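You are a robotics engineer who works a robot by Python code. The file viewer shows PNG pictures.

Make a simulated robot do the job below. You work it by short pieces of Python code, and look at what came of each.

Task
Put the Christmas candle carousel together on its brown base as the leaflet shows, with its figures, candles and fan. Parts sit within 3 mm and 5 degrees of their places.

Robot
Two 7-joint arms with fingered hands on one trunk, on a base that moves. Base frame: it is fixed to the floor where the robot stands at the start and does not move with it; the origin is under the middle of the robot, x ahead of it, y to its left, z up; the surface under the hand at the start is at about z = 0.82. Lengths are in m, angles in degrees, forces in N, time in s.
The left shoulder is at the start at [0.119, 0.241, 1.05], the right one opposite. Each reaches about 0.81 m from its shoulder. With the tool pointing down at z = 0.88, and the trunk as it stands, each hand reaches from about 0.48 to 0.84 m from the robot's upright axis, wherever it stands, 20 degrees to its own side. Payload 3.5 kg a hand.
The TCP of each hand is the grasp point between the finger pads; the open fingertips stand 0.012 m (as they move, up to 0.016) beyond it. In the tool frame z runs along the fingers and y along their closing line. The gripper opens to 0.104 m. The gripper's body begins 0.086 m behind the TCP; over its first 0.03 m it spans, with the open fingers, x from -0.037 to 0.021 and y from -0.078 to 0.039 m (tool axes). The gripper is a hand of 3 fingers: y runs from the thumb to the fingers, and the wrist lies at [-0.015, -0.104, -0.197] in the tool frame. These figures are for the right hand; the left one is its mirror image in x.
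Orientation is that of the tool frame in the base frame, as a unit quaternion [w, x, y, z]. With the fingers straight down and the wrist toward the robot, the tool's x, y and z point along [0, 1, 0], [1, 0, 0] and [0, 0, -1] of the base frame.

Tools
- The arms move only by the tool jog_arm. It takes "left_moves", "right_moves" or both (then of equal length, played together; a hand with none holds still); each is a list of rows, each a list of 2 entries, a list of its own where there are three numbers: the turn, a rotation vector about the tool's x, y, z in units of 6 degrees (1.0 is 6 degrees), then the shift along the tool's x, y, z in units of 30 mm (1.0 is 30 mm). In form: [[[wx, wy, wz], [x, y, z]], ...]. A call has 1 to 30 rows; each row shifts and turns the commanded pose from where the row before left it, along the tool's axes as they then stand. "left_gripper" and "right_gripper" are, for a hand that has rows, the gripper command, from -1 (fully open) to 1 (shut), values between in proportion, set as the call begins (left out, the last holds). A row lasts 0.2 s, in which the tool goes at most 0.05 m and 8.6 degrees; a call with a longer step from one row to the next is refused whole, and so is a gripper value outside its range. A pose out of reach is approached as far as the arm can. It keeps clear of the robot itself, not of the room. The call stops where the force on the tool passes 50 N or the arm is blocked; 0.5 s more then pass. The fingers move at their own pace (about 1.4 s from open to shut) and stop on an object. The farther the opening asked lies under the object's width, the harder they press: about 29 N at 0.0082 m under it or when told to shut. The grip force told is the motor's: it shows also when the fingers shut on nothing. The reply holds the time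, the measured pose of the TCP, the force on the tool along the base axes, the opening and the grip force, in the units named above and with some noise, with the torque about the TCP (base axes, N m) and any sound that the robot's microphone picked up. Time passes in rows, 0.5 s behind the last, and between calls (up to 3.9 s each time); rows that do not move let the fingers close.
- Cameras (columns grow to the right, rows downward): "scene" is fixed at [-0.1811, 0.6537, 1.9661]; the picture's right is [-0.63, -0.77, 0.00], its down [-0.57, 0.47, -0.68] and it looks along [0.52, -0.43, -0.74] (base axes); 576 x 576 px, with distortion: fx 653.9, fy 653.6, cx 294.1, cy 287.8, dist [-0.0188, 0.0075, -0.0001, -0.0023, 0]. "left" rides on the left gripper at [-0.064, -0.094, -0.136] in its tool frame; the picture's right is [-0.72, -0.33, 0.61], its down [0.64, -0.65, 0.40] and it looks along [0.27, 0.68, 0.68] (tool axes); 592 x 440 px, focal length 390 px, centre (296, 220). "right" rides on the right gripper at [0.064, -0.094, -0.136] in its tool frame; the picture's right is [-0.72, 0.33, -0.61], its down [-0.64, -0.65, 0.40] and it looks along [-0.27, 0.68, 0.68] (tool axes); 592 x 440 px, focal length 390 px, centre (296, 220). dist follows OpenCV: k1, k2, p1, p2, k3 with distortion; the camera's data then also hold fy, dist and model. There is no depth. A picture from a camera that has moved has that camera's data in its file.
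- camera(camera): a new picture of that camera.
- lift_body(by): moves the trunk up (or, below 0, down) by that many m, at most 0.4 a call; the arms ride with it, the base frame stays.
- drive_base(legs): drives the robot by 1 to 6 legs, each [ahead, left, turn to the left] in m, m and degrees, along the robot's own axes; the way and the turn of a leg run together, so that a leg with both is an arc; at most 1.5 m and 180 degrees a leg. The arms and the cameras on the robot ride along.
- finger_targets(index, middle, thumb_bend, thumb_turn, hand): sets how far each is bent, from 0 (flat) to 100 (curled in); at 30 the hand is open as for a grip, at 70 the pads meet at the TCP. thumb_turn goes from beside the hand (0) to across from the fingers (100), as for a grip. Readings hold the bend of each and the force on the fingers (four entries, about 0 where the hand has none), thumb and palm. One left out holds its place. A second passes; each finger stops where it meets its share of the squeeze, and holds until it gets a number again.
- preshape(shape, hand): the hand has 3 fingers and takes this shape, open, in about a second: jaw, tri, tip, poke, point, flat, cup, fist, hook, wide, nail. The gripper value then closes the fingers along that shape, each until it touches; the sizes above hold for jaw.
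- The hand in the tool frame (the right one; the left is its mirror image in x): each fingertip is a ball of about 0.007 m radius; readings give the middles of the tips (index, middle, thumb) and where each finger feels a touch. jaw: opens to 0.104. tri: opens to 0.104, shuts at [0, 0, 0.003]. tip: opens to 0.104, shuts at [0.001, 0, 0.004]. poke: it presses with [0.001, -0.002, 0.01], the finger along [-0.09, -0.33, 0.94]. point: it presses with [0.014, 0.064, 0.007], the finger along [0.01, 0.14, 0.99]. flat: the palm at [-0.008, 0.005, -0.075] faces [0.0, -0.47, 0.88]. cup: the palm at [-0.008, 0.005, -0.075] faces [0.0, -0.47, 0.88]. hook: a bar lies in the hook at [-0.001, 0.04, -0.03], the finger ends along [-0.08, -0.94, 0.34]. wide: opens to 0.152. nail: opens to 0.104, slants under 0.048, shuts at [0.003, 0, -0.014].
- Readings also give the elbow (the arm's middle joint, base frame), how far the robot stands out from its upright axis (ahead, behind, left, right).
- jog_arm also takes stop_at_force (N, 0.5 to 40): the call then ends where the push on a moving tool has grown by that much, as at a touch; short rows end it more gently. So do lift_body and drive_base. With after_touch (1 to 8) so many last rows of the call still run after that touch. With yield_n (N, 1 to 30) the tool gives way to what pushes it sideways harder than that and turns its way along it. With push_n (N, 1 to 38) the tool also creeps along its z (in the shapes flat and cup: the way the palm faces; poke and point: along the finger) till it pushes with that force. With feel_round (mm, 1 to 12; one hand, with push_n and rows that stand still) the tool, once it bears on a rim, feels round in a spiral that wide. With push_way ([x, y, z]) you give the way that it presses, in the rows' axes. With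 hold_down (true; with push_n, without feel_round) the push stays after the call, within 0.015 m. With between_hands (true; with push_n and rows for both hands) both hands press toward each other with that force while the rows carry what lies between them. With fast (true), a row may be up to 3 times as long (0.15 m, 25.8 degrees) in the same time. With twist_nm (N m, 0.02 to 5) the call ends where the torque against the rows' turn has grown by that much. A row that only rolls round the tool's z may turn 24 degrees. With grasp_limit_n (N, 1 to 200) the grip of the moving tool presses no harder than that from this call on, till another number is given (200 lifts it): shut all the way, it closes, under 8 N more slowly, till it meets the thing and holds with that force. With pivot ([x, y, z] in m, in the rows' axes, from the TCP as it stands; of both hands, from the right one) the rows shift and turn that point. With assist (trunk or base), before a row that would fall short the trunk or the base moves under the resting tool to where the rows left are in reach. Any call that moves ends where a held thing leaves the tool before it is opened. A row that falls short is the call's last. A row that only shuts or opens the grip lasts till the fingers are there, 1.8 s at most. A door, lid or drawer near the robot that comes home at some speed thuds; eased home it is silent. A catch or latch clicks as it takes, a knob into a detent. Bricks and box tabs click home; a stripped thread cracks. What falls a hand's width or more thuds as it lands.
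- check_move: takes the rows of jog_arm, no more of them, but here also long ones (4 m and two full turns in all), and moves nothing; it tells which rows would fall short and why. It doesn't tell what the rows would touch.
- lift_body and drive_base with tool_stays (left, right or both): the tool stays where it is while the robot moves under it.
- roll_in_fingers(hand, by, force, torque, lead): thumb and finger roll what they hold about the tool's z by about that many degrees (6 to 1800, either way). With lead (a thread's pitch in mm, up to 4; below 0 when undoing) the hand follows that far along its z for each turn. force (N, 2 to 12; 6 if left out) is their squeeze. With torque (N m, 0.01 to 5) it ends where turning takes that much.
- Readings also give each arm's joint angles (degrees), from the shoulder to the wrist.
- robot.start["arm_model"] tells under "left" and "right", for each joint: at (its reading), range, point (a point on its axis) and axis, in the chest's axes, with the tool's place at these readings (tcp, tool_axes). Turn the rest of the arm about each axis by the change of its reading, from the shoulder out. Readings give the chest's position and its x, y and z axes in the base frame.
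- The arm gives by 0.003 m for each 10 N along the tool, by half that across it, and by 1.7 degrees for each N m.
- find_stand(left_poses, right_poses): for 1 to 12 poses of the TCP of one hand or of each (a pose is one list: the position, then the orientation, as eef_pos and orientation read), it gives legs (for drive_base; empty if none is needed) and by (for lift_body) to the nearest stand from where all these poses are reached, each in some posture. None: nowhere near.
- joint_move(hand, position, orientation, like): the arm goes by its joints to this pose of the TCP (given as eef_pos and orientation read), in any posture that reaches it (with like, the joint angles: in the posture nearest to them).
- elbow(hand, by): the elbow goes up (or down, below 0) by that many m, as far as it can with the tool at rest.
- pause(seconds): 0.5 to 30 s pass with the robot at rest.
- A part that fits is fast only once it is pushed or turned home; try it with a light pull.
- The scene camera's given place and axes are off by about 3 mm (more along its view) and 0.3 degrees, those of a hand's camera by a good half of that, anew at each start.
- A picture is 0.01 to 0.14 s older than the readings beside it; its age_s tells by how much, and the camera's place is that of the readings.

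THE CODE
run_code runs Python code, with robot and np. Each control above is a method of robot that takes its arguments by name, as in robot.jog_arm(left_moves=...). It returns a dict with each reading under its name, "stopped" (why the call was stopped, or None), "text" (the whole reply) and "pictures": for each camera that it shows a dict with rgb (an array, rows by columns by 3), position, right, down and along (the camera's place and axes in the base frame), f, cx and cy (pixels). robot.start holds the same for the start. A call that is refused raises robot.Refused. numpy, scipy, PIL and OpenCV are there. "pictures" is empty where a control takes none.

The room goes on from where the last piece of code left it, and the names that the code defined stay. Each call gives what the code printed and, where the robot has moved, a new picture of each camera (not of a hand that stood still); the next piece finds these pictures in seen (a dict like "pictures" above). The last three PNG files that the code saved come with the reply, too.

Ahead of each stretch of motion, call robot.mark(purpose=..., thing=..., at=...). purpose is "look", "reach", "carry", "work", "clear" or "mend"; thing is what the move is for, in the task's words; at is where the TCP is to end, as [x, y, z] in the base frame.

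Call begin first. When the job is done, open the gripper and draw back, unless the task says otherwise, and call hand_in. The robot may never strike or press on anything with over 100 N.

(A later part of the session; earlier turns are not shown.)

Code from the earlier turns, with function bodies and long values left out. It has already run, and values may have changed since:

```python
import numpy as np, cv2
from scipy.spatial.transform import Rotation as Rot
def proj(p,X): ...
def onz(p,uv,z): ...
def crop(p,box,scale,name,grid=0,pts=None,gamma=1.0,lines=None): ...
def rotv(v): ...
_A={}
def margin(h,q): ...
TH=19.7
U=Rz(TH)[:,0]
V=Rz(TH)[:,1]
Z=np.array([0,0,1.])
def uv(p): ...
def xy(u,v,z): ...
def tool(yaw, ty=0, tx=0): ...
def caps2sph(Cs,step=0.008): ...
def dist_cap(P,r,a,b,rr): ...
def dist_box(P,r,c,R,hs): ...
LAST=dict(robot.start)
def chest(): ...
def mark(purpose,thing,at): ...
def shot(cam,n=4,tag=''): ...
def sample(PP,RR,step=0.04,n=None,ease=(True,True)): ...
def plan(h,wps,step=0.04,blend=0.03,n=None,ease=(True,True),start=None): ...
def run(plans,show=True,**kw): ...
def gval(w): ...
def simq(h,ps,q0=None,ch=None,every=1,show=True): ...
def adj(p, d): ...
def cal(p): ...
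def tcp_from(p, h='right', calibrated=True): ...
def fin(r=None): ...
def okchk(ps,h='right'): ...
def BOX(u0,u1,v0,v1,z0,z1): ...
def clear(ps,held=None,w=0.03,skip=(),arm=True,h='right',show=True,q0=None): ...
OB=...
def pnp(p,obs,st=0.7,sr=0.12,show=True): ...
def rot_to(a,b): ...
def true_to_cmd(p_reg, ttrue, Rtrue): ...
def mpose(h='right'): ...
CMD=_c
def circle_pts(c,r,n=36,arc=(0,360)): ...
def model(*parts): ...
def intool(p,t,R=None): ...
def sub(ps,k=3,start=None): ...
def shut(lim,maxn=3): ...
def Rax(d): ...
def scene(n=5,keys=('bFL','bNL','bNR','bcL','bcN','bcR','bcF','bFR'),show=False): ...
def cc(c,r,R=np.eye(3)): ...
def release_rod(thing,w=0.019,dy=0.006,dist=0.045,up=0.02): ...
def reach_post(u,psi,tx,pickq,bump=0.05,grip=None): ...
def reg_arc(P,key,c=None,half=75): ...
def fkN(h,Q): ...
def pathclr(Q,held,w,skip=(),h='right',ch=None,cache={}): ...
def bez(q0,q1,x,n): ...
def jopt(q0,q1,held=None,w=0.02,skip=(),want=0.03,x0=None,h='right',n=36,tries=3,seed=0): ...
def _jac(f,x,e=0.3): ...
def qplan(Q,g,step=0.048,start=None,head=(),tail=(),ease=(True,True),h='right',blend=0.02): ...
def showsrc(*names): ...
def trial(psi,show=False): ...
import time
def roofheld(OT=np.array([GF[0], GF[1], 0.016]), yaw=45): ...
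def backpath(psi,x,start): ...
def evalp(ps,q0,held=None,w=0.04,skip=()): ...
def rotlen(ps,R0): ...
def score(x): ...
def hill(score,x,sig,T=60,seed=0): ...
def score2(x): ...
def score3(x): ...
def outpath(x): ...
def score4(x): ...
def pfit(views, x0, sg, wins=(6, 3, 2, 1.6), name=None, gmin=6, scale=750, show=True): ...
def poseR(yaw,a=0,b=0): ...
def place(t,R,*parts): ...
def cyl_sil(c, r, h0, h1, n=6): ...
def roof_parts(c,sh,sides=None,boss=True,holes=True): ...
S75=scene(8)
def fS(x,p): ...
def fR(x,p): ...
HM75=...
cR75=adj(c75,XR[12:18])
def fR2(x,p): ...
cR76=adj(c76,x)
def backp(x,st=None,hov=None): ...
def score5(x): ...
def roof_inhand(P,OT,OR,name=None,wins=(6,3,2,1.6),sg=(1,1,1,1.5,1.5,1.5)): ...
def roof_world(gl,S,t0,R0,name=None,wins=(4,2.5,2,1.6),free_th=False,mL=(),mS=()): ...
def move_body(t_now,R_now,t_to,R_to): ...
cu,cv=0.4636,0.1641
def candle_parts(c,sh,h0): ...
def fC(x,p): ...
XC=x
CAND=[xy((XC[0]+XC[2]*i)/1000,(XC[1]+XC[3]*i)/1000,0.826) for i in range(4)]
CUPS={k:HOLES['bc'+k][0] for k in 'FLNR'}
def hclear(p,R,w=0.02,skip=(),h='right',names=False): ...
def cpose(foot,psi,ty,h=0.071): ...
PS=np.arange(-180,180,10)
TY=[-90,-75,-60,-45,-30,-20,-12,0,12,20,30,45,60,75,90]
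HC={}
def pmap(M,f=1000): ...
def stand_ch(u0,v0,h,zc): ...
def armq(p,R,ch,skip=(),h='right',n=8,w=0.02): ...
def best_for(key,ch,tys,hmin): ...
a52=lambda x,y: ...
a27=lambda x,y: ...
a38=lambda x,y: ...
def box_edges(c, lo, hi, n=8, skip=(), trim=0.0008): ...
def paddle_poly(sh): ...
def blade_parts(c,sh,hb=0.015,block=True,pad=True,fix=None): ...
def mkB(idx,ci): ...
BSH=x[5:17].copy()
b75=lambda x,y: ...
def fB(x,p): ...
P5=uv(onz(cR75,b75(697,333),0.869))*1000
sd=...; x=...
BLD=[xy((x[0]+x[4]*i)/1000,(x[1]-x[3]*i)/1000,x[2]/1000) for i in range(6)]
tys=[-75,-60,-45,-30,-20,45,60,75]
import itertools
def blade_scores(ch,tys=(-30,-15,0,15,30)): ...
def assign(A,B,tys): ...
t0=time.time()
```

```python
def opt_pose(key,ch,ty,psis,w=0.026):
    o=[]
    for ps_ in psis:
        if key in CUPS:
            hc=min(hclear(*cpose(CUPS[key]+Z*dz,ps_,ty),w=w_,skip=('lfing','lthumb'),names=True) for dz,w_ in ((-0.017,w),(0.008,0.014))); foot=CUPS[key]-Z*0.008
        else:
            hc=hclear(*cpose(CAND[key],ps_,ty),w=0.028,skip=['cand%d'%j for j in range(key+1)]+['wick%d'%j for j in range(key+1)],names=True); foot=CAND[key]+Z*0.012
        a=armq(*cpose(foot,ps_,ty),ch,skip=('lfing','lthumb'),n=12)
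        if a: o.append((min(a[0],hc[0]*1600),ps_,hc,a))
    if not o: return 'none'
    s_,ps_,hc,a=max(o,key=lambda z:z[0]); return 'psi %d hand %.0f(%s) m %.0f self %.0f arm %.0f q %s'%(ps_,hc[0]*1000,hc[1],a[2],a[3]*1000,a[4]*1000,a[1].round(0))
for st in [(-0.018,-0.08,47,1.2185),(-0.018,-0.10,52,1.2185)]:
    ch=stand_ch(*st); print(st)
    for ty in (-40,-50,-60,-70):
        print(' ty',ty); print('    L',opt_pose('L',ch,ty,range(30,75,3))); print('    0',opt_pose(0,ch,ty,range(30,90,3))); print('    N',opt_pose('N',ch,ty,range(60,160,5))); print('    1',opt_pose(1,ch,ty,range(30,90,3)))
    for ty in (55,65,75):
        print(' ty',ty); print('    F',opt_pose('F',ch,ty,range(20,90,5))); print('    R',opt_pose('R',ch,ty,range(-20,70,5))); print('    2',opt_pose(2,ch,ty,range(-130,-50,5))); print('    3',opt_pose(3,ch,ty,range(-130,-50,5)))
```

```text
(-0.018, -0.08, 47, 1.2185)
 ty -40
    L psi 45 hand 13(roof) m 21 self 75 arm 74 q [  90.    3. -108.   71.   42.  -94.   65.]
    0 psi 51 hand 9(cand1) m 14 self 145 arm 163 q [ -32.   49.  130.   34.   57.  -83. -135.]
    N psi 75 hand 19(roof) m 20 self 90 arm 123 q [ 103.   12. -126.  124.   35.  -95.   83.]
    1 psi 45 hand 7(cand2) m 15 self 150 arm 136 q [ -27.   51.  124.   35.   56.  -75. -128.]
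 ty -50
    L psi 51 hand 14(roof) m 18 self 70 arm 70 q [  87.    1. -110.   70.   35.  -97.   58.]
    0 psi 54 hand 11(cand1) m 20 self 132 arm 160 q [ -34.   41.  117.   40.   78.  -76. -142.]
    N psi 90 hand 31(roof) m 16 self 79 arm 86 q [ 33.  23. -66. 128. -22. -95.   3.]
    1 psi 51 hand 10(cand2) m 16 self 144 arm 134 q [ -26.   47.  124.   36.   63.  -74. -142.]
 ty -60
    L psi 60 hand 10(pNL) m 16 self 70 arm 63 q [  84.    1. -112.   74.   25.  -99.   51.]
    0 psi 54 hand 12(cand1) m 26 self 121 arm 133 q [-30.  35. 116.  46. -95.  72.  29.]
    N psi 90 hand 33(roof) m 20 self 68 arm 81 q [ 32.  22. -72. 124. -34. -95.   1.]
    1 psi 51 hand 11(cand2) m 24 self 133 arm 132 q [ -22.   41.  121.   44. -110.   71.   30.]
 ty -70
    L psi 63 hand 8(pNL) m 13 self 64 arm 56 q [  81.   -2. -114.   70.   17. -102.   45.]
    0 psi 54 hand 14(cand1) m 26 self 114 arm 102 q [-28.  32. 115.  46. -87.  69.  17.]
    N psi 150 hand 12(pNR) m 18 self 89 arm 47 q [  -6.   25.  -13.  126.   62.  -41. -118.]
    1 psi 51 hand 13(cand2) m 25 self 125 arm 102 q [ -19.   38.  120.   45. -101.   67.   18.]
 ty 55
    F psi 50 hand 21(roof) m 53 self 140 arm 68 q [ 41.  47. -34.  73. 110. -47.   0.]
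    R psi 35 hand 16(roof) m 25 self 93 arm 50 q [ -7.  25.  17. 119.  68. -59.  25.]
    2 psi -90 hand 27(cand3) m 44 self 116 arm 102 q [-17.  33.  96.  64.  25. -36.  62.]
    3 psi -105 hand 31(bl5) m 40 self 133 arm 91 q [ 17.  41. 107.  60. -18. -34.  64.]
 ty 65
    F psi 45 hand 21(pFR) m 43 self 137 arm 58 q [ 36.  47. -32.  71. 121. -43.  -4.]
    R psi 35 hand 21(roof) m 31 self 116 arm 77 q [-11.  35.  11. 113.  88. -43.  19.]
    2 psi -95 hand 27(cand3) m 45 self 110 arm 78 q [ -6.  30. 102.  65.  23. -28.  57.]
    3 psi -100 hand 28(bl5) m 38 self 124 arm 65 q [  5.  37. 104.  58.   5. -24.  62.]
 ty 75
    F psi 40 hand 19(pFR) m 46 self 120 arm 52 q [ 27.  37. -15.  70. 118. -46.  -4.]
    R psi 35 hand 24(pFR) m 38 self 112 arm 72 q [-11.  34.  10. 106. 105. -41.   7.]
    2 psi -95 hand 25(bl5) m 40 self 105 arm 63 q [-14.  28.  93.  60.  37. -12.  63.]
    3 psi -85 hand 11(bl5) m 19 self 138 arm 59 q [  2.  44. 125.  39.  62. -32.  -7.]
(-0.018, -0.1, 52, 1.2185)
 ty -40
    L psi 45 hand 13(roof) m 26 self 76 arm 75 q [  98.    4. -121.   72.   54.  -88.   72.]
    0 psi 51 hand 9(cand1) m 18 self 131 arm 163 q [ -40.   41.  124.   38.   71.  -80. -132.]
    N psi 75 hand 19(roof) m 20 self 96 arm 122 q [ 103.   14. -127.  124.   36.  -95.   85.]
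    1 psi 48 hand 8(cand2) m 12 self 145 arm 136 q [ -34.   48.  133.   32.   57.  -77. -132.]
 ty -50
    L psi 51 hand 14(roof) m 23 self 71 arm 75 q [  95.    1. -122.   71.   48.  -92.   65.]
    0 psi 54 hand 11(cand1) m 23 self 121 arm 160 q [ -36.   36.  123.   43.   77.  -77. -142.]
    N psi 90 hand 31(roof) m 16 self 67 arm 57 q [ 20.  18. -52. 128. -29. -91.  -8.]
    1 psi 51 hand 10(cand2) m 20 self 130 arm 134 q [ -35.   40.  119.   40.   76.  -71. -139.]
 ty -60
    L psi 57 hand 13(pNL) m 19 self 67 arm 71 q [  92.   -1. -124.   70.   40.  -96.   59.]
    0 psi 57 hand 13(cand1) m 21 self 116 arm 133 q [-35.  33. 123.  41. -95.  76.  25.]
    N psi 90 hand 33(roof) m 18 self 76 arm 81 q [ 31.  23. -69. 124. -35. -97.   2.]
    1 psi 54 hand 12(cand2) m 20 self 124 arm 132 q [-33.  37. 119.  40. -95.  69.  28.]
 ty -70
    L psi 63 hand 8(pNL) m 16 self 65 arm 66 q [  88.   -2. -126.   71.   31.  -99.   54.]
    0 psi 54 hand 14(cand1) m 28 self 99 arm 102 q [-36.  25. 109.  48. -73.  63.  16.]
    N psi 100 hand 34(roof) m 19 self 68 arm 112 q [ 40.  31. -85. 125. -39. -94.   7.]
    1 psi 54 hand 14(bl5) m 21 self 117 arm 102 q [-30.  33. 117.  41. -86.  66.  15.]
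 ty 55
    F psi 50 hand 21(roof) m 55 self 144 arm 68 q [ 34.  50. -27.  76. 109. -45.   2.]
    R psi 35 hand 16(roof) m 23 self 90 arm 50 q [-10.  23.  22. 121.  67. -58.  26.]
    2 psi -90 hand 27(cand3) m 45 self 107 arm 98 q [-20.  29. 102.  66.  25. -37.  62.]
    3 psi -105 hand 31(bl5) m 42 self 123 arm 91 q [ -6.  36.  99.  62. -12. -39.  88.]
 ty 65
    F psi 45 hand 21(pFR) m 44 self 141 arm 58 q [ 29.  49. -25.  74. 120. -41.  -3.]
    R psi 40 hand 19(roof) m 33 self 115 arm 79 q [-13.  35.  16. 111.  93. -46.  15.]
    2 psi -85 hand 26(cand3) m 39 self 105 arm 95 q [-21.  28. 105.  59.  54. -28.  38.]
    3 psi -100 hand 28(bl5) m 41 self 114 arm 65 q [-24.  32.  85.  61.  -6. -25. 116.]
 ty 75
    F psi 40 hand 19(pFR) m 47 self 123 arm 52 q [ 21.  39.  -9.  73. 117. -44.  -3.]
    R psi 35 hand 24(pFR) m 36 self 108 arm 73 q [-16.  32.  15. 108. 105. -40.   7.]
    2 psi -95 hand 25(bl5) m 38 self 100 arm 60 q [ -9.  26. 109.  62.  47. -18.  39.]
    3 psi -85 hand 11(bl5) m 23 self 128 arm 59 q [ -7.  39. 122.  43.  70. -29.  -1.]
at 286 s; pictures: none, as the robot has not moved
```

```python
for st in [(-0.018,-0.08,44,1.2185),(-0.018,-0.10,48,1.2185),(-0.018,-0.12,54,1.2185)]:
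    ch=stand_ch(*st); print(st)
    for ty in (-50,-60):
        print(' ty',ty); print('    L',opt_pose('L',ch,ty,range(30,75,3))); print('    2',opt_pose(2,ch,ty,range(30,70,2))); print('    3',opt_pose(3,ch,ty,range(-20,70,5))); print('    N',opt_pose('N',ch,ty,range(60,160,5)))
ch=chest(); print('now')
for ty in (60,68,75):
    print(' ty',ty); print('    F',opt_pose('F',ch,ty,range(20,90,5))); print('    R',opt_pose('R',ch,ty,range(-20,70,5))); print('    0',opt_pose(0,ch,ty,range(-130,-50,5))); print('    1',opt_pose(1,ch,ty,range(-130,-50,5)))
```

```text
(-0.018, -0.08, 44, 1.2185)
 ty -50
    L psi 54 hand 11(roof) m 17 self 66 arm 65 q [ 79.  -0. -97.  69.  20. -98.  47.]
    2 psi 48 hand 9(cand3) m 16 self 157 arm 107 q [  -5.   56.  131.   36.   36.  -74. -144.]
    3 psi 30 hand 17(basket) m 28 self 151 arm 99 q [  11.   51.  113.   48.   26.  -58. -123.]
    N psi 90 hand 31(roof) m 18 self 81 arm 86 q [ 34.  21. -67. 126. -21. -94.   2.]
 ty -60
    L psi 60 hand 10(pNL) m 16 self 63 arm 55 q [  76.   -1. -100.   69.   11.  -99.   40.]
    2 psi 50 hand 11(cand3) m 20 self 146 arm 100 q [  -9.   49.  120.   40.   57.  -69. -151.]
    3 psi 35 hand 21(bl5) m 30 self 144 arm 87 q [  10.   47.  114.   50.   37.  -56. -139.]
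    N psi 95 hand 34(roof) m 19 self 76 arm 112 q [ 45.  25. -84. 125. -25. -95.  10.]
(-0.018, -0.1, 48, 1.2185)
 ty -50
    L psi 54 hand 11(roof) m 21 self 69 arm 70 q [  87.    0. -109.   68.   34.  -94.   55.]
    2 psi 50 hand 10(cand3) m 18 self 149 arm 106 q [ -16.   51.  128.   38.   49.  -74. -141.]
    3 psi 35 hand 19(basket) m 28 self 146 arm 94 q [  -4.   49.  114.   48.   40.  -60. -122.]
    N psi 90 hand 31(roof) m 19 self 82 arm 87 q [ 34.  21. -65. 125. -22. -95.   3.]
 ty -60
    L psi 60 hand 10(pNL) m 15 self 67 arm 55 q [  76.    1.  -99.   68.   12. -100.   41.]
    2 psi 52 hand 12(cand3) m 22 self 137 arm 100 q [ -20.   44.  117.   42.   70.  -67. -149.]
    3 psi 35 hand 21(bl5) m 35 self 135 arm 87 q [  -1.   42.  112.   55.   46.  -54. -132.]
    N psi 95 hand 34(roof) m 20 self 76 arm 81 q [ 31.  23. -69. 124. -32. -90.  -1.]
(-0.018, -0.12, 54, 1.2185)
 ty -50
    L psi 51 hand 14(roof) m 23 self 70 arm 75 q [  94.    0. -122.   66.   49.  -91.   64.]
    2 psi 50 hand 10(cand3) m 19 self 138 arm 106 q [ -28.   44.  127.   39.   62.  -71. -138.]
    3 psi 35 hand 19(basket) m 30 self 136 arm 94 q [ -18.   43.  116.   50.   51.  -57. -117.]
    N psi 90 hand 31(roof) m 18 self 87 arm 88 q [ 33.  24. -62. 126. -22. -97.   5.]
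 ty -60
    L psi 57 hand 13(pNL) m 20 self 67 arm 71 q [  91.   -2. -124.   66.   41.  -95.   58.]
    2 psi 52 hand 12(cand3) m 23 self 125 arm 100 q [ -31.   37.  115.   43.   83.  -63. -148.]
    3 psi 35 hand 21(bl5) m 36 self 121 arm 87 q [ -22.   35.  104.   56.   66.  -43. -122.]
    N psi 95 hand 34(roof) m 19 self 82 arm 82 q [ 30.  25. -66. 125. -33. -92.  -0.]
now
 ty 60
    F psi 45 hand 20(roof) m 30 self 99 arm 70 q [ 55.  22. -39.  50. 106. -60.  -9.]
    R psi 25 hand 23(roof) m 34 self 118 arm 86 q [ 10.  38. -14. 110.  76. -43.  29.]
    0 psi -95 hand 26(cand1) m 43 self 120 arm 96 q [ 26.  34.  92.  63.  18. -38.  29.]
    1 psi -105 hand 23(cand2) m 38 self 121 arm 96 q [ 32.  34.  82.  58. -10. -28.  59.]
 ty 68
    F psi 40 hand 18(pFR) m 31 self 99 arm 67 q [ 52.  22. -38.  51. 114. -56.  -9.]
    R psi 30 hand 25(roof) m 43 self 116 arm 83 q [ 12.  37. -15. 101.  96. -45.  13.]
    0 psi -95 hand 27(cand1) m 41 self 117 arm 87 q [ 25.  33.  94.  61.  33. -33.  20.]
    1 psi -105 hand 23(cand2) m 36 self 118 arm 76 q [ 30.  33.  84.  56.   3. -19.  52.]
 ty 75
    F psi 35 hand 16(pFR) m 33 self 98 arm 68 q [ 47.  23. -37.  53. 121. -51. -10.]
    R psi 30 hand 27(pFR) m 45 self 159 arm 81 q [  66.   60. -102.   96.   35.   26.  107.]
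    0 psi -100 hand 25(cand1) m 40 self 111 arm 63 q [ 25.  30.  93.  60.  42. -24.  17.]
    1 psi -105 hand 23(cand2) m 32 self 117 arm 57 q [ 29.  32.  86.  52.  27. -12.  33.]
at 286 s; pictures: none, as the robot has not moved
```

```python
code17='''
from scipy.interpolate import BSpline
def _rodN(ax,th):
    K=np.array([[0,-ax[2],ax[1]],[ax[2],0,-ax[0]],[-ax[1],ax[0],0]]); return np.eye(3)+np.sin(th)[:,None,None]*K+(1-np.cos(th))[:,None,None]*(K@K)
def fkJ(h,Q):
    m=_A[h]; N=len(Q); R=np.tile(np.eye(3),(N,1,1)); t=np.zeros((N,3)); P=[]; AX=[]
    for i in range(7):
        P.append(R@m['pt'][i]+t); AX.append(R@m['ax'][i]); Ri=_rodN(m['ax'][i],np.radians(Q[:,i]-m['at'][i])); ti=m['pt'][i]-Ri@m['pt'][i]
        t=(R@ti[:,:,None])[:,:,0]+t; R=R@Ri
    return R@m['tcp']+t,R@m['R'],np.stack(P,1),np.stack(AX,1)
def simN(h,P,R,q0,ch):
    cp,cR=ch; N,n=P.shape[:2]; q=np.tile(np.array(q0,float),(N,1)); rng=_A[h]['rng']; out=[]; errs=[]
    Pc=(P-cp)@cR; Rc=cR.T@R
    for k in range(n):
        for it in range(4):
            tp,tR,PP,AX=fkJ(h,q); D=Rc[:,k]@tR.transpose(0,2,1); w=0.5*np.stack([D[:,2,1]-D[:,1,2],D[:,0,2]-D[:,2,0],D[:,1,0]-D[:,0,1]],1)
            e=np.concatenate([Pc[:,k]-tp,0.2*w],1)
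            if it==3: break
            J=np.concatenate([np.cross(AX,tp[:,None]-PP),0.2*AX],2).transpose(0,2,1)
            dq=np.degrees((J.transpose(0,2,1)@np.linalg.solve(J@J.transpose(0,2,1)+1e-4*np.eye(6),e[:,:,None]))[:,:,0])
            q=q+dq*np.minimum(1,20/(np.abs(dq).max(1,keepdims=True)+1e-9))
        out.append(q); errs.append(np.linalg.norm(e,axis=1))
    return np.stack(out,1),np.stack(errs,1)
def near_obs(pts,rad):
    return [n for n,o in OB.items() if (dist_box(pts,0,*o[1:]) if o[0]=='b' else dist_cap(pts,0,*o[1:])).min()<rad]
def clrN(Q,held,w,skip,h,ch):
    d,ds,_,_=pathclr(Q,held,w,skip,h,ch); return d,ds
def autopath(goal,start=None,q0=None,held=None,w=0.02,skip=(),head=Z*0.04,tail=Z*0.04,via=None,rv=None,want=0.03,n=26,gens=45,N=48,seed=0,h='right',ch=None,qend=None,tiltmax=None,mwant=14,swant=0.06,x0=None,step=0.046,ease=(True,True),show=True):
    st=start or CMD[h]; q0=np.array(LAST[h+'_joint angles'] if q0 is None else q0,float); ch=ch or chest(); rng=_A[h]['rng']
    rv=Rot.from_matrix(goal[1]@st[1].T).as_rotvec() if rv is None else rv
    kn=np.r_[0,0,0,np.linspace(0,1,5),1,1,1]; ss=np.linspace(0,1,200); Bm=BSpline(kn,np.eye(7),3)(ss)
    a,b=st[0]+head,goal[0]+tail; V0=np.array(via) if via is not None else np.array([a+(b-a)*f for f in (0.22,0.5,0.78)])
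    def curves(X):
        M=len(X); C=np.concatenate([np.tile([st[0],a],(M,1,1)),V0+X[:,:9].reshape(M,3,3)*0.04,np.tile([b,goal[0]],(M,1,1))],1)
        F=np.concatenate([np.zeros((M,2)),np.array([0.22,0.5,0.78])+X[:,9:12]*0.1,np.ones((M,2))],1)
        E=np.concatenate([np.zeros((M,2,3)),X[:,12:21].reshape(M,3,3)*0.2,np.zeros((M,2,3))],1)
        P=Bm@C; RR=Rot.from_rotvec((Bm@E).reshape(-1,3))*Rot.from_rotvec(((F@Bm.T)[...,None]*rv).reshape(-1,3))*Rot.from_matrix(st[1]); return P,RR
    dS,sS=clrN(q0[None],held,w,skip,h,ch); dG=hclear(goal[0],goal[1],w,skip,h)
    if held:
        P2,r2=caps2sph(held,0.012); P2=P2@goal[1].T+goal[0]; dG=min([dG]+[(dist_box(P2,r2,*o[1:]) if o[0]=='b' else dist_cap(P2,r2,*o[1:])).min() for n_,o in OB.items() if n_ not in skip])
    m0=margin(h,q0).min()
    def cost(X):
        M=len(X); P,RR=curves(X); Rm=RR.as_matrix().reshape(M,-1,3,3)
        dp=np.linalg.norm(np.diff(P,axis=1),axis=2); dr=np.arccos(np.clip((np.einsum('mkij,mkij->mk',Rm[:,1:],Rm[:,:-1])-1)/2,-1,1)); s=np.c_[np.zeros(M),np.cumsum(np.maximum(dp,0.34*dr),1)]
        f=np.linspace(0,1,n+1)[1:]; idx=np.stack([np.minimum(np.searchsorted(s[m],f*s[m,-1]),199) for m in range(M)]); ar=np.arange(M)[:,None]
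        Pn,Rn=P[ar,idx],Rm[ar,idx]; Q,err=simN(h,Pn,Rn,q0,ch); d,ds=clrN(Q.reshape(-1,7),held,w,skip,h,ch); d=d.reshape(M,n); ds=ds.reshape(M,n)
        sl=s[ar,idx]; wd=np.minimum(want,np.minimum(dS[0]+sl*0.3,dG-0.001+(s[:,-1:]-sl)*0.3)); ws=np.minimum(swant,sS[0]+sl*0.1)
        mg=np.minimum(Q-rng[:,0],rng[:,1]-Q); mg[...,3]=np.minimum(mg[...,3],Q[...,3]-15); mg=mg.min(2); mw=np.minimum(mwant,m0+sl*60)
        dq=np.abs(np.diff(np.concatenate([np.tile(q0,(M,1,1)),Q],1),axis=1))
        c=s[:,-1]*6+dp.sum(1)*4+dr.sum(1)*1.0+(np.clip(wd-d,0,None)*150).sum(1)+(np.clip(ws-ds,0,None)*100).sum(1)+(np.clip(mw-mg,0,None)*0.08).sum(1)+err.sum(1)*100+dq.sum((1,2))*0.004+np.clip(dq.max(2)-16,0,None).sum(1)*0.05+np.clip(Q[:,:,1]-72,0,None).sum(1)*0.02+np.clip(15-np.abs(Q[:,-1,5]),0,None)*0.1
        if qend is not None: c+=np.clip(np.abs(Q[:,-1]-qend)-35,0,None).sum(1)*0.02
        if tiltmax is not None: ax,lim=tiltmax; c+=np.clip(np.degrees(np.arccos(np.clip((Rn@ax)[...,2],-1,1)))-lim,0,None).sum(1)*0.05
        return c,(d.min(1),ds.min(1),mg.min(1),err.max(1),s[:,-1],Q[:,-1])
    rs=np.random.default_rng(seed); mu=np.zeros(21) if x0 is None else x0.copy(); C=np.eye(21)*(1.5 if x0 is None else 0.3); best=(1e9,None,None); k=N//4; wt=np.log(k+.5)-np.log(np.arange(1,k+1)); wt/=wt.sum()
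    for gi in range(gens):
        X=rs.multivariate_normal(mu,C,N); X[0]=mu
        if best[1] is not None: X[1]=best[1]
        c,info=cost(X); o=np.argsort(c)
        if c[o[0]]<best[0]: best=(c[o[0]],X[o[0]].copy(),[v[o[0]] for v in info])
        D=X[o[:k]]-mu; mu=mu+wt@D; C=0.8*C+0.2*(D.T*wt)@D+1e-4*np.eye(21)
    P,RR=curves(best[1][None]); ps=sample(P[0],RR,step,None,ease); i=best[2]
    if show: print('autopath cost %.1f rows %d clear %.0f self %.0f margin %.0f err %.4f len %.2f qend %s'%(best[0],len(ps),i[0]*1000,i[1]*1000,i[2],i[3],i[4],i[5].round(0)))
    autopath.x=best[1]; autopath.cost=best[0]; autopath.q=i[5]; autopath.curve=(P[0],RR); return ps
def runlong(ps,**kw):
    # more than 30 rows: two calls
    if len(ps)<=30: return run({'right':ps},**kw)
    k=len(ps)//2; r=run({'right':ps[:k]},**kw); assert not r.get('stopped'); return run({'right':ps[k:]},**kw)
'''
open('lib17.py','w').write(code17); exec(code17)
ty=70
gp=cpose(CAND[0],-90,ty); pre=(gp[0]-gp[1][:,2]*0.045,gp[1]); print(uv(gp[0]),uv(pre[0]),hclear(*gp,w=0.03,skip=('cand0','wick0'),names=True))
t0=time.time(); ps=autopath(pre,w=0.03,head=Z*0.02-V*0.03,tail=-gp[1][:,2]*0.05,via=[xy(0.52,0,1.1),xy(0.6,-0.25,1.05),xy(0.57,-0.47,1.0)]); print(time.time()-t0,okchk(ps[:30])); simq('right',ps,every=3); clear(sub(ps),None,0.03)
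```

```text
[ 0.5477 -0.7101  0.9002] [ 0.5054 -0.7101  0.9156] (np.float64(0.029030894207490103), 'cand1')
autopath cost 14.2 rows 23 clear 29 self 97 margin 17 err 0.0000 len 0.95 qend [ -5.  32.  78.  64.  58. -26.  36.]
27.42323589324951 True
0 [0.464 0.15  1.08 ] [ 70.  22. -45. 112.  50. -99.  35.] err 0.000 self 0.108 elbow [ 0.41 -0.17  1.11]
3 [0.518 0.039 1.103] [ 55.  43. -24. 122.  58. -87.  35.] err 0.000 self 0.138 elbow [ 0.38 -0.29  1.08]
6 [ 0.565 -0.084  1.086] [ 19.  59.   8. 124.  63. -64.  37.] err 0.000 self 0.158 elbow [ 0.29 -0.4   1.07]
9 [ 0.58  -0.212  1.045] [-10.  46.  38. 122.  61. -55.  34.] err 0.000 self 0.140 elbow [ 0.19 -0.41  1.02]
12 [ 0.58  -0.343  1.013] [-16.  34.  53. 114.  61. -50.  32.] err 0.000 self 0.117 elbow [ 0.13 -0.39  0.99]
15 [ 0.561 -0.473  0.986] [-16.  27.  63. 103.  60. -44.  35.] err 0.000 self 0.103 elbow [ 0.11 -0.37  0.97]
18 [ 0.518 -0.598  0.958] [-14.  25.  73.  90.  58. -38.  38.] err 0.000 self 0.098 elbow [ 0.11 -0.36  0.97]
21 [ 0.493 -0.706  0.922] [ -8.  30.  79.  68.  58. -27.  38.] err 0.000 self 0.111 elbow [ 0.15 -0.37  0.98]
22 [ 0.505 -0.71   0.916] [ -6.  32.  78.  64.  58. -25.  37.] err 0.000 self 0.115 elbow [ 0.16 -0.37  0.98]
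clear: hand-spindle 17@1, hand-cand0 34@68, hand-wick0 35@68, hand-bl5 53@68, hand-crack 58@68, hand-tray 61@68
at 286 s; pictures: scene
```

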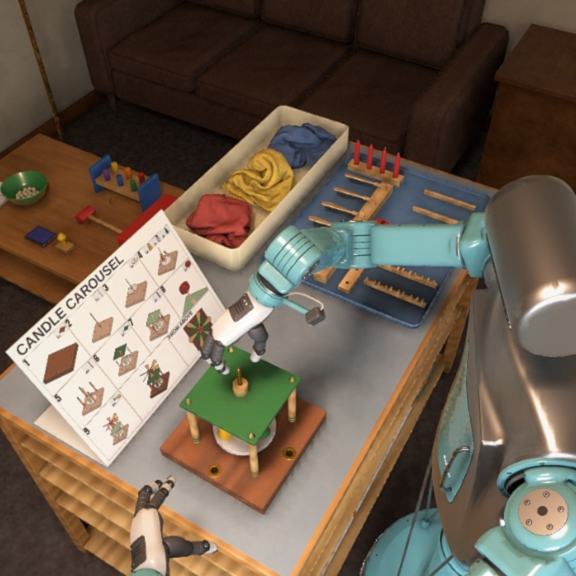

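```python
mark('reach','candle',gp[0])
r=run({'right':ps},right_gripper=gval(0.03)); fin()
R82=shot('right',3); c82=cal(R82)
def fC2(idx):
    def f(x,p):
        pp=adj(p,x[:6]); Ps=[]
        for i in idx:
            t=CAND[i]; c=p['position']-t; az=np.degrees(np.arctan2(c[1],c[0]))
            Ps.append(place(t,np.eye(3),*candle_parts(c,XC[4:9],0.024),circle_pts((0,0,XC[9]/1000),XC[4]/1000,8,(az-50,az+50))))
        return (pp,)+model(*Ps)
    return f
_,P_,T_=fC2([0,1,2,3])(np.zeros(6),c82)
crop(R82,(0,0,592,440),2,'r.png',pts=proj(c82,P_[::4]))
```

```text
t=290.9 stopped=None
  right uv [ 0.5045 -0.7116  0.9138] F [-0.6, 0.3, 0.7] M [0.02, 0.0, 0.01] w 0.0299 gf 0.0 q [-3.4, 32.1, 79.6, 63.7, 57.7, -26.8, 33.6]
  >> right joints allow a turn about the tool's z of: [90.0, 0.0]
   right n 23 meas-cmd mm [-0.2 -0.8 -1.8] deg [0.24 0.12 0.11]
  tips [[0.006, 0.0228, 0.0047], [-0.0106, 0.0226, 0.0037], [0.0003, -0.0219, 0.0038]] ff [0.0, 0.0, 0.0, 0.0, 0.0, 0.1] bend [58.0, 59.0, 58.0, 100.0] touch None
at 291 s; pictures: scene, right, r.png
```

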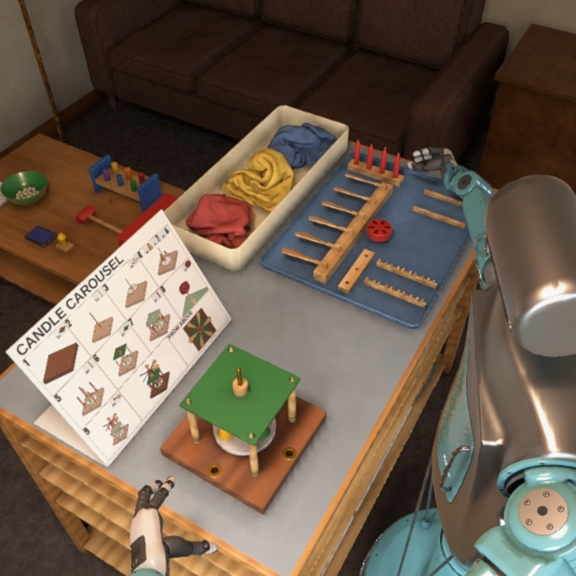

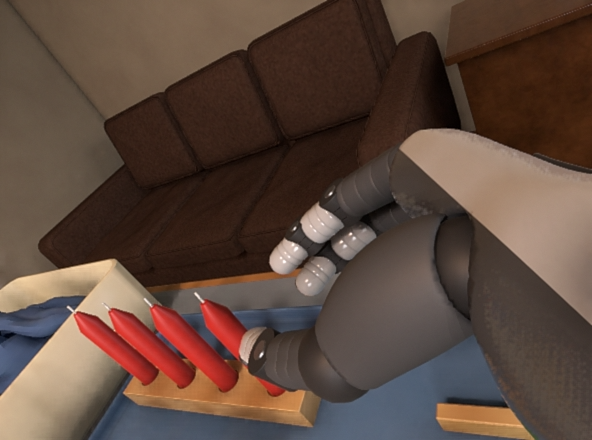

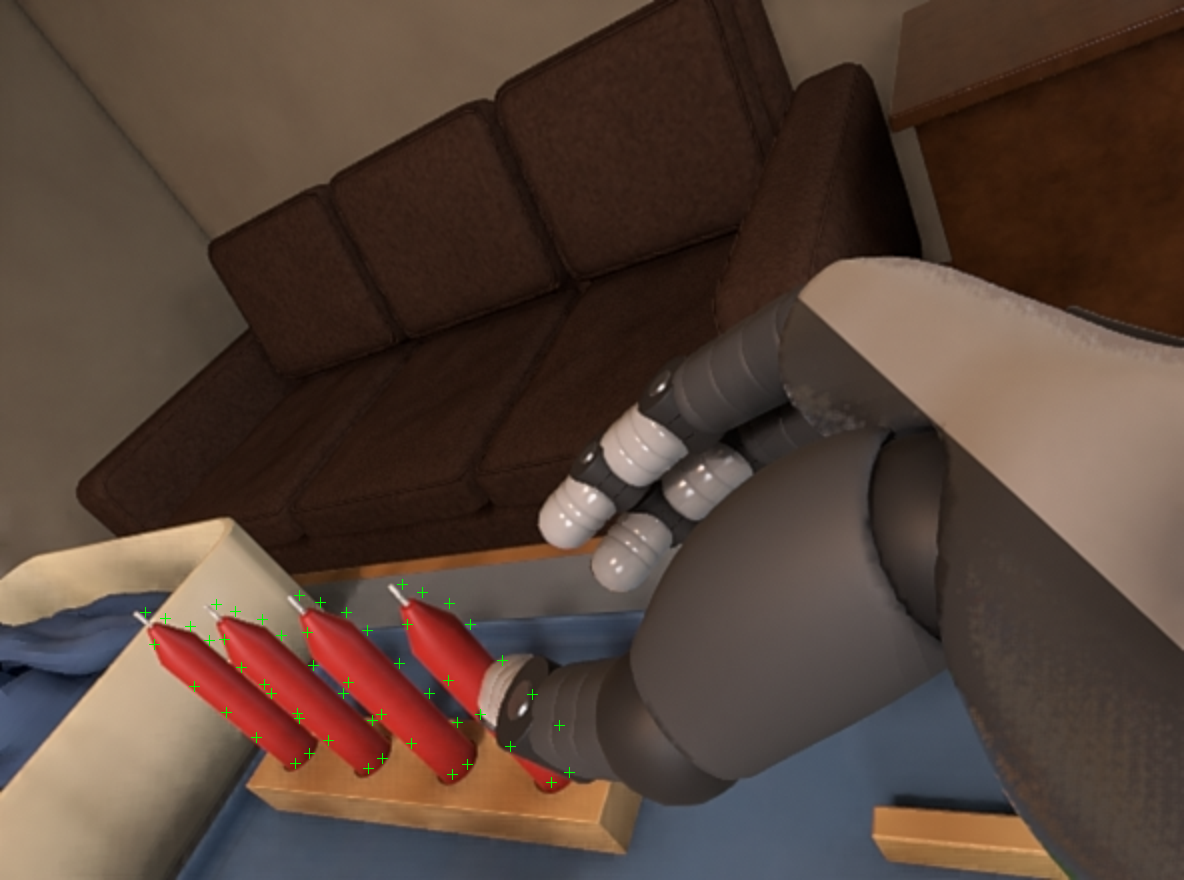

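```python
HM82=np.array([(266,262),(280,235),(330,178),(420,125),(592,170),(592,440),(530,440),(470,335),(400,390),(345,406),(300,393),(246,375),(236,350),(243,326),(275,325),(310,324),(295,290),(293,270)])
def init_shift(c,P,px):
    return pnp(c,[(P_,np.array(q_),1.0) for P_,q_ in zip(P,px)],st=2,sr=0.1)
c82b=init_shift(c82,[c+Z*0.101 for c in CAND],[(195.5,293),(144.5,298),(104,304),(68,307)])
x,sd=pfit([(c82b,fC2([0,1,2,3]),[HM82])],np.zeros(6),[1.2,1.2,1.2,.1,.1,.1],wins=(4,2.5,2,1.6),name='pf0.png',scale=900); print(x.round(2))
cR82=adj(c82b,x); print('tcp seen - read',uv(tcp_from(cR82)[0]-mpose()[0])*1000,'cam shift',uv(cR82['position']-c82['position'])*1000)
```

```text
pnp right 4 [-0.5  -2.83 -0.56  0.02 -0.02  0.02] res [0.3 0.5 1.  0.1]
  pfit med 0.18 n [192]
[ 1.09  0.22  1.88 -0.09 -0.26 -0.17]
tcp seen - read [-0.026  -0.448   2.7774] cam shift [-0.1875 -2.8032  1.0139]
at 291 s; pictures: pf0.png
```

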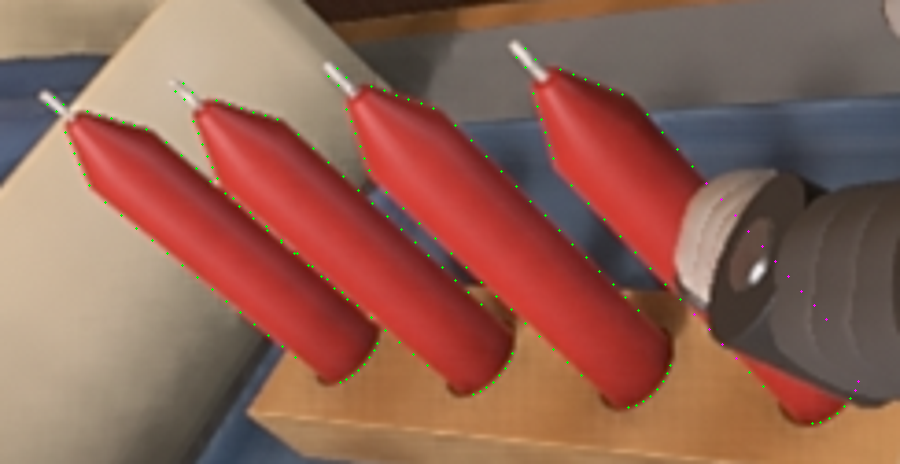

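```python
GFc=np.array([-0.0023,-0.001,0.003])
gp=cpose(CAND[0],-90,70,h=0.070); gg=true_to_cmd(cR82,*gp); print(uv(gg[0]))
ps=plan('right',[(gg[0]-gg[1][:,2]*0.02,gg[1]),gg],n=5,blend=0.01)
r=run({'right':ps},stop_at_force=2.5); fin()
R83=shot('right',2); c83=cal(R83); c83=adj(c83,np.zeros(6)); c83['position']=c83['position']+(cR82['position']-c82['position'])
x,sd=pfit([(c83,fC2([0,1,2,3]),[HM82])],np.zeros(6),[1.5,1.5,1.5,.2,.2,.2],wins=(5,3,2,1.6),name='pf0.png',scale=900); cR83=adj(c83,x); print(x.round(2),'grasp pt in tool',intool(cR83,CAND[0]+Z*0.07)*1000)
```

```text
[ 0.5478 -0.7104  0.8978]
t=293.1 stopped=None
  right uv [ 0.5482 -0.7101  0.8972] F [0.4, -0.9, 0.1] M [0.01, -0.04, 0.0] w 0.0299 gf 0.1 q [2.6, 37.3, 73.6, 51.5, 63.5, -19.6, 25.5]
  >> right joints allow a turn about the tool's z of: [80.0, 0.0]
   right n 5 meas-cmd mm [ 0.7  0.  -1.2] deg [-0.03 -0.13 -0.05]
  tips [[0.006, 0.0228, 0.0047], [-0.0106, 0.0226, 0.0037], [0.0003, -0.0219, 0.0038]] ff [0.0, 0.0, 0.1, 0.1, 0.0, 0.1] bend [58.0, 59.0, 58.0, 100.0] touch None
  pfit med 0.15 n [167]
[ 0.08 -0.34 -0.62 -0.06 -0.32 -0.26] grasp pt in tool [-2.192  -1.367   2.4853]
at 293 s; pictures: scene, right, pf0.png
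```

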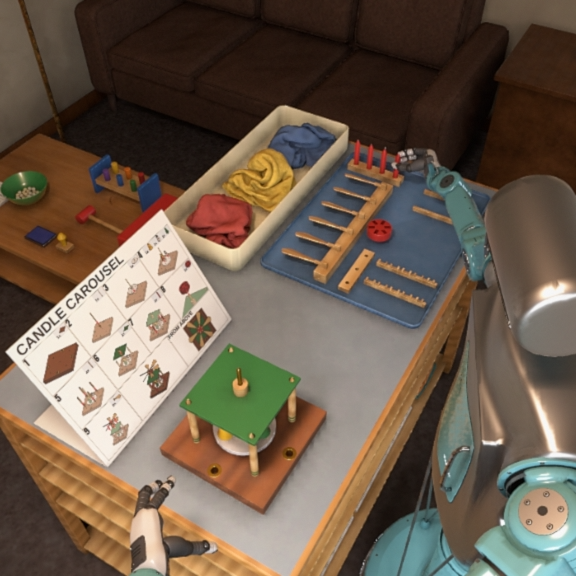

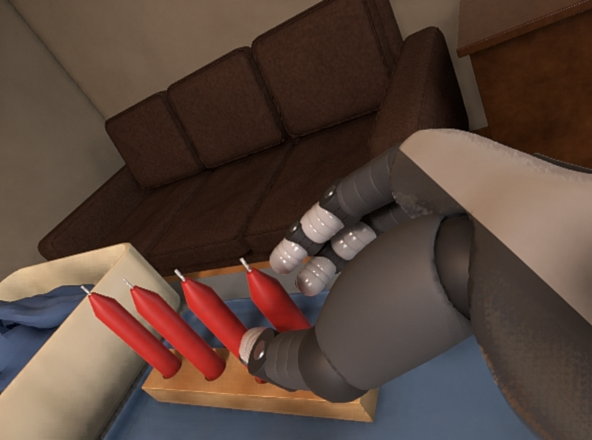

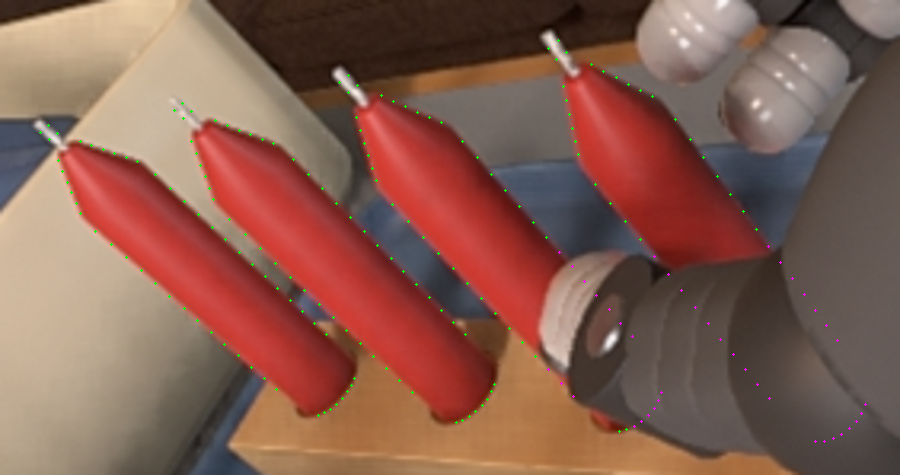

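```python
r=shut(5)
mark('carry','candle',CUPS['F']+Z*0.055)
p,R=CMD['right']
r=run({'right':[(p+Z*z,R) for z in (0.002,0.006,0.011,0.016,0.021,0.028,0.036)]},stop_at_force=3); fin()
R84=shot('right',3); S=scene(4)
crop(R84,(200,220,420,440),4,'r.png'); crop(S,(370,120,450,200),9,'s.png')
```

```text
t=294.8 stopped=None
  right uv [ 0.5481 -0.7099  0.8969] F [-0.1, -0.3, -0.4] M [-0.01, 0.03, 0.0] w 0.0094 gf 4.7 q [2.6, 37.3, 73.6, 51.6, 63.4, -19.6, 25.6]
  >> right joints allow a turn about the tool's z of: [80.0, 0.0]
   right n 2 meas-cmd mm [ 0.6  0.1 -0.5] deg [-0.08 -0.12 -0.  ]
  tips [[0.0057, 0.0101, 0.0041], [-0.0105, 0.0092, 0.0037], [0.0004, -0.0149, 0.0029]] ff [3.3, 1.5, 0.1, 0.0, 4.8, 0.0] bend [68.0, 68.0, 65.0, 100.0] touch [[0.0066, 0.0051, 0.0027], [-0.0095, 0.005, 0.0051], [0.0013, -0.0091, 0.0039]]
t=296.9 stopped=None
  right uv [ 0.5469 -0.7101  0.9325] F [0.2, 0.6, -0.6] M [0.0, 0.02, 0.0] w 0.0092 gf 4.6 q [3.7, 36.0, 77.2, 60.6, 48.2, -26.5, 38.5]
  >> right joints allow a turn about the tool's z of: [80.0, 0.0]
   right n 7 meas-cmd mm [-0.7  0.3 -0.6] deg [ 0.02 -0.1  -0.07]
  tips [[0.0057, 0.0101, 0.0041], [-0.0105, 0.0092, 0.0037], [0.0004, -0.0149, 0.0029]] ff [3.4, 1.5, 0.1, 0.0, 5.0, 0.0] bend [68.0, 68.0, 65.0, 100.0] touch [[0.0054, 0.0044, 0.0038], [-0.0109, 0.0052, 0.0049], [-0.0012, -0.0086, 0.0036]]
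at 297 s; pictures: scene, right, r.png, s.png
```

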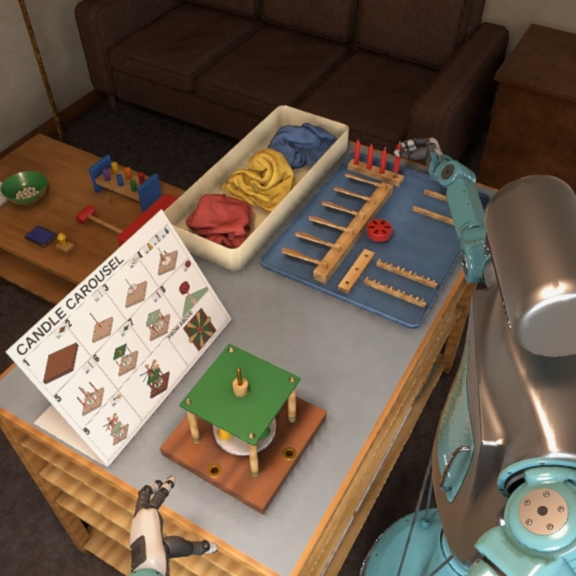

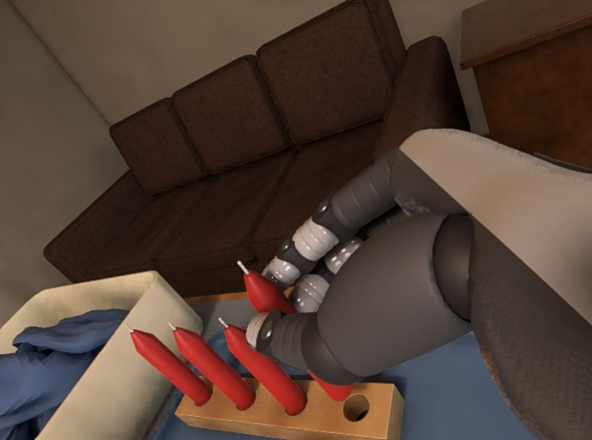

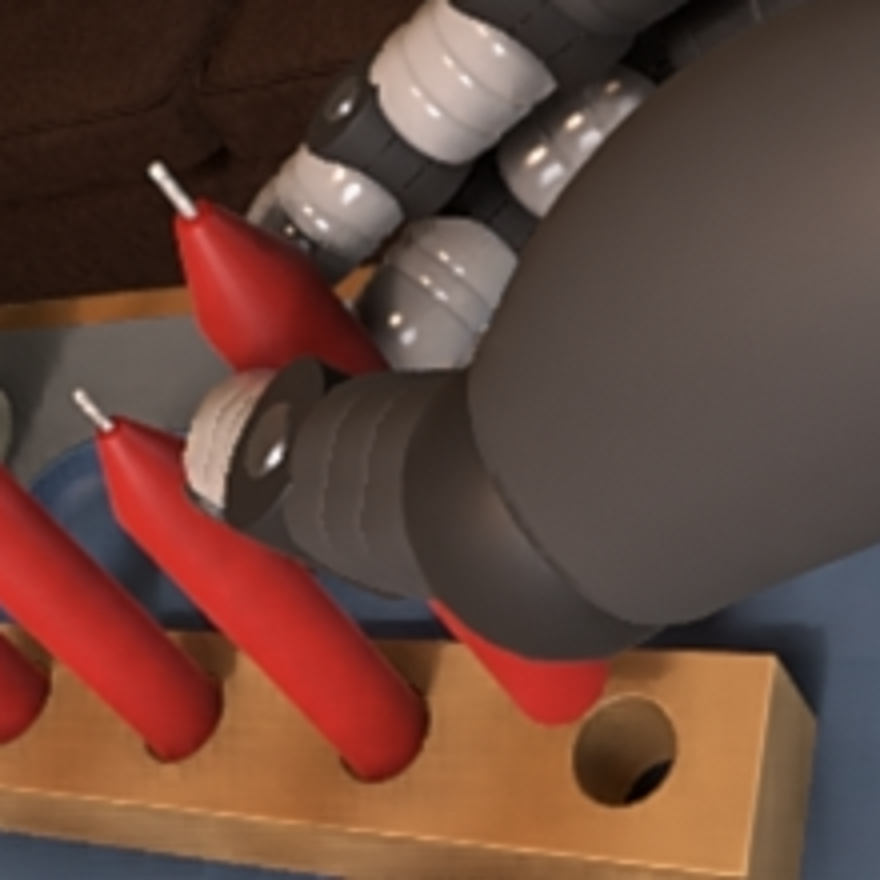

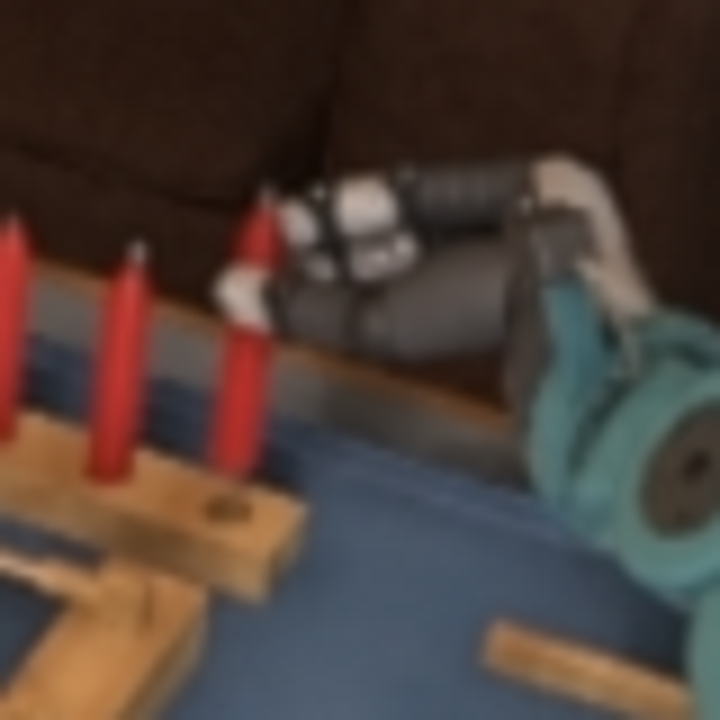

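```python
HM84=np.array([(258,268),(275,245),(330,178),(420,125),(592,170),(592,440),(530,440),(470,335),(400,372),(365,381),(352,387),(330,387),(312,378),(300,372),(262,356),(245,345),(244,325),(256,310),(275,307),(288,310),(293,306),(284,290),(272,280)])
def cmodel(c,L=0,ch=0.9,rc=0.9):
    # outline of a free candle; foot at h=L (mm)
    r=XC[4]/1000; az=np.degrees(np.arctan2(c[1],c[0]))
    return candle_parts(c,XC[4:9],L/1000+ch/1000+0.001)+cyl_sil(c,r,L/1000+0.002,L/1000+0.018,6)+[circle_pts((0,0,(L+ch)/1000),r,16,(az-80,az+80))]
def candle_fit(views,t0,d0,name=None,wins=(4,2.5,2,1.6),st=2,sr=2,fitL=False,gmin=6,scale=600):
    R0=Rax(d0); hm=0.05
    def f(x,p):
        R=rotv(np.radians(R0@np.array([x[3],x[4],0])))@R0; t=t0+d0*hm+x[:3]/1000-R[:,2]*hm
        return (p,)+place(t,R,*cmodel(R0.T@(p['position']-t0),CL+x[5]))
    x,sd=pfit([(p,f,m) for p,m in views],np.zeros(6),[st]*3+[sr]*2+[3 if fitL else 0.01],wins=wins,name=name,gmin=gmin,scale=scale)
    R=rotv(np.radians(R0@np.array([x[3],x[4],0])))@R0; t=t0+d0*hm+x[:3]/1000-R[:,2]*hm
    if fitL: print('  foot h',CL+x[5],sd.round(2))
    return t,R[:,2]
CL=0.0
c84=cal(R84); c84['position']=c84['position']+(cR82['position']-c82['position'])
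x,sd=pfit([(c84,fC2([1,2,3]),[HM84])],np.zeros(6),[1.5,1.5,1.5,.2,.2,.2],wins=(5,3,2,1.6)); cR84=adj(c84,x)
tt,Rt=tcp_from(cR83); CT0,CD0=Rt.T@(CAND[0]-tt),Rt.T@Z
tt,Rt=tcp_from(cR84); t,d=candle_fit([(cR84,[HM84]),(S,[])],tt+Rt@CT0,Rt@CD0,'pf0.png',wins=(7,4,2.5,1.6),fitL=True)
CT,CD=Rt.T@(t-tt),Rt.T@d; print(CT0*1000,CT*1000,np.degrees(uv(d)[:2]),'grasp pt',(CT+CD*0.07)*1000)
```

```text
pfit med 0.21 n [148]
  pfit med 0.11 n [43, 72]
  foot h 0.8273876607633326 [0.31 0.12 0.35 0.18 0.47 0.6 ]
[-68.084   -1.7272  26.1099] [-68.2681  -1.0162  27.5232] [0.3095 0.5313] grasp pt [-2.2392 -1.498   4.2863]
at 297 s; pictures: pf0.png
```

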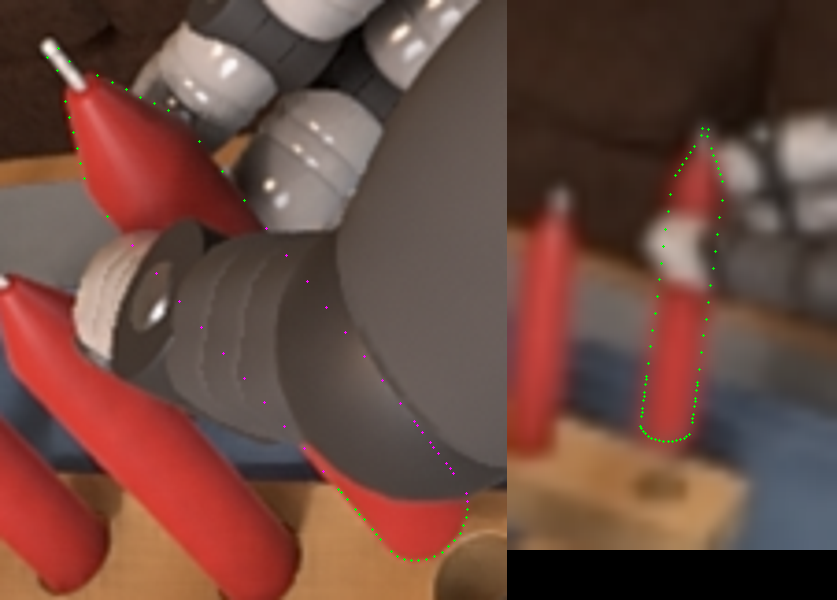

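```python
del OB['cand0'],OB['wick0']
heldC=lambda:[(CT+CD*0.006,CT+CD*0.092,0.007)]
def cgoal(foot,psi,ty):
    R=tool(TH+psi,ty); R=rot_to(R@CD,Z)@R; return foot-R@CT,R
for ps_ in (30,35,40,45): print(ps_,hclear(*cgoal(CUPS['F']-Z*0.018,ps_,70),w=0.024,names=True),hclear(*cgoal(CUPS['F']+Z*0.012,ps_,70),w=0.012,names=True))
g=cgoal(CUPS['F']+Z*0.012+U*0.001,36,70)
ps=autopath(g,held=heldC(),w=0.012,head=Z*0.06,tail=-g[1][:,2]*0.05+Z*0.02+U*0.015,via=[xy(0.56,-0.5,1.02),xy(0.60,-0.25,1.02),xy(0.61,-0.03,0.99)],tiltmax=(CD,20),want=0.025)
print(okchk(ps[:30])); simq('right',ps,every=3); clear(sub(ps),heldC(),0.012)
```

```text
30 (np.float64(0.012541599905849087), 'pFR') (np.float64(0.012573842390379224), 'roof')
35 (np.float64(0.01808251425933879), 'pFR') (np.float64(0.017520847546160453), 'roof')
40 (np.float64(0.02082639915818948), 'pFR') (np.float64(0.022576755970002662), 'roof')
45 (np.float64(0.02390763541614978), 'pFR') (np.float64(0.026715300188986473), 'roof')
autopath cost 12.8 rows 22 clear 12 self 66 margin 31 err 0.0000 len 0.91 qend [ 43.   8.  -0.  59.  78. -71.  -0.]
True
0 [ 0.549 -0.706  0.95 ] [  4.  36.  78.  65.  45. -30.  42.] err 0.000 self 0.122 elbow [ 0.2  -0.37  0.99]
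3 [ 0.571 -0.589  0.979] [ -1.  30.  74.  83.  58. -45.  39.] err 0.000 self 0.109 elbow [ 0.18 -0.35  0.97]
6 [ 0.595 -0.455  0.974] [ -1.  26.  65.  89.  73. -53.  30.] err 0.000 self 0.101 elbow [ 0.17 -0.34  0.96]
9 [ 0.612 -0.321  0.974] [  3.  26.  52.  92.  79. -60.  25.] err 0.000 self 0.099 elbow [ 0.19 -0.32  0.95]
12 [ 0.608 -0.186  0.965] [  9.  24.  38.  94.  80. -64.  22.] err 0.000 self 0.092 elbow [ 0.21 -0.3   0.95]
15 [ 0.599 -0.052  0.952] [ 18.  20.  22.  88.  80. -67.  16.] err 0.000 self 0.083 elbow [ 0.25 -0.26  0.95]
18 [0.598 0.084 0.958] [ 38.  15.   5.  68.  80. -72.   6.] err 0.000 self 0.079 elbow [ 0.33 -0.19  0.98]
21 [0.568 0.162 0.936] [ 43.   8.  -1.  59.  78. -70.  -0.] err 0.000 self 0.066 elbow [ 0.33 -0.14  0.99]
clear: held-base 12@65, hand-roof 19@65, held-crack 21@0, hand-pFR 22@65, held-roof 23@65, held-cand1 24@2
at 297 s; pictures: scene
```

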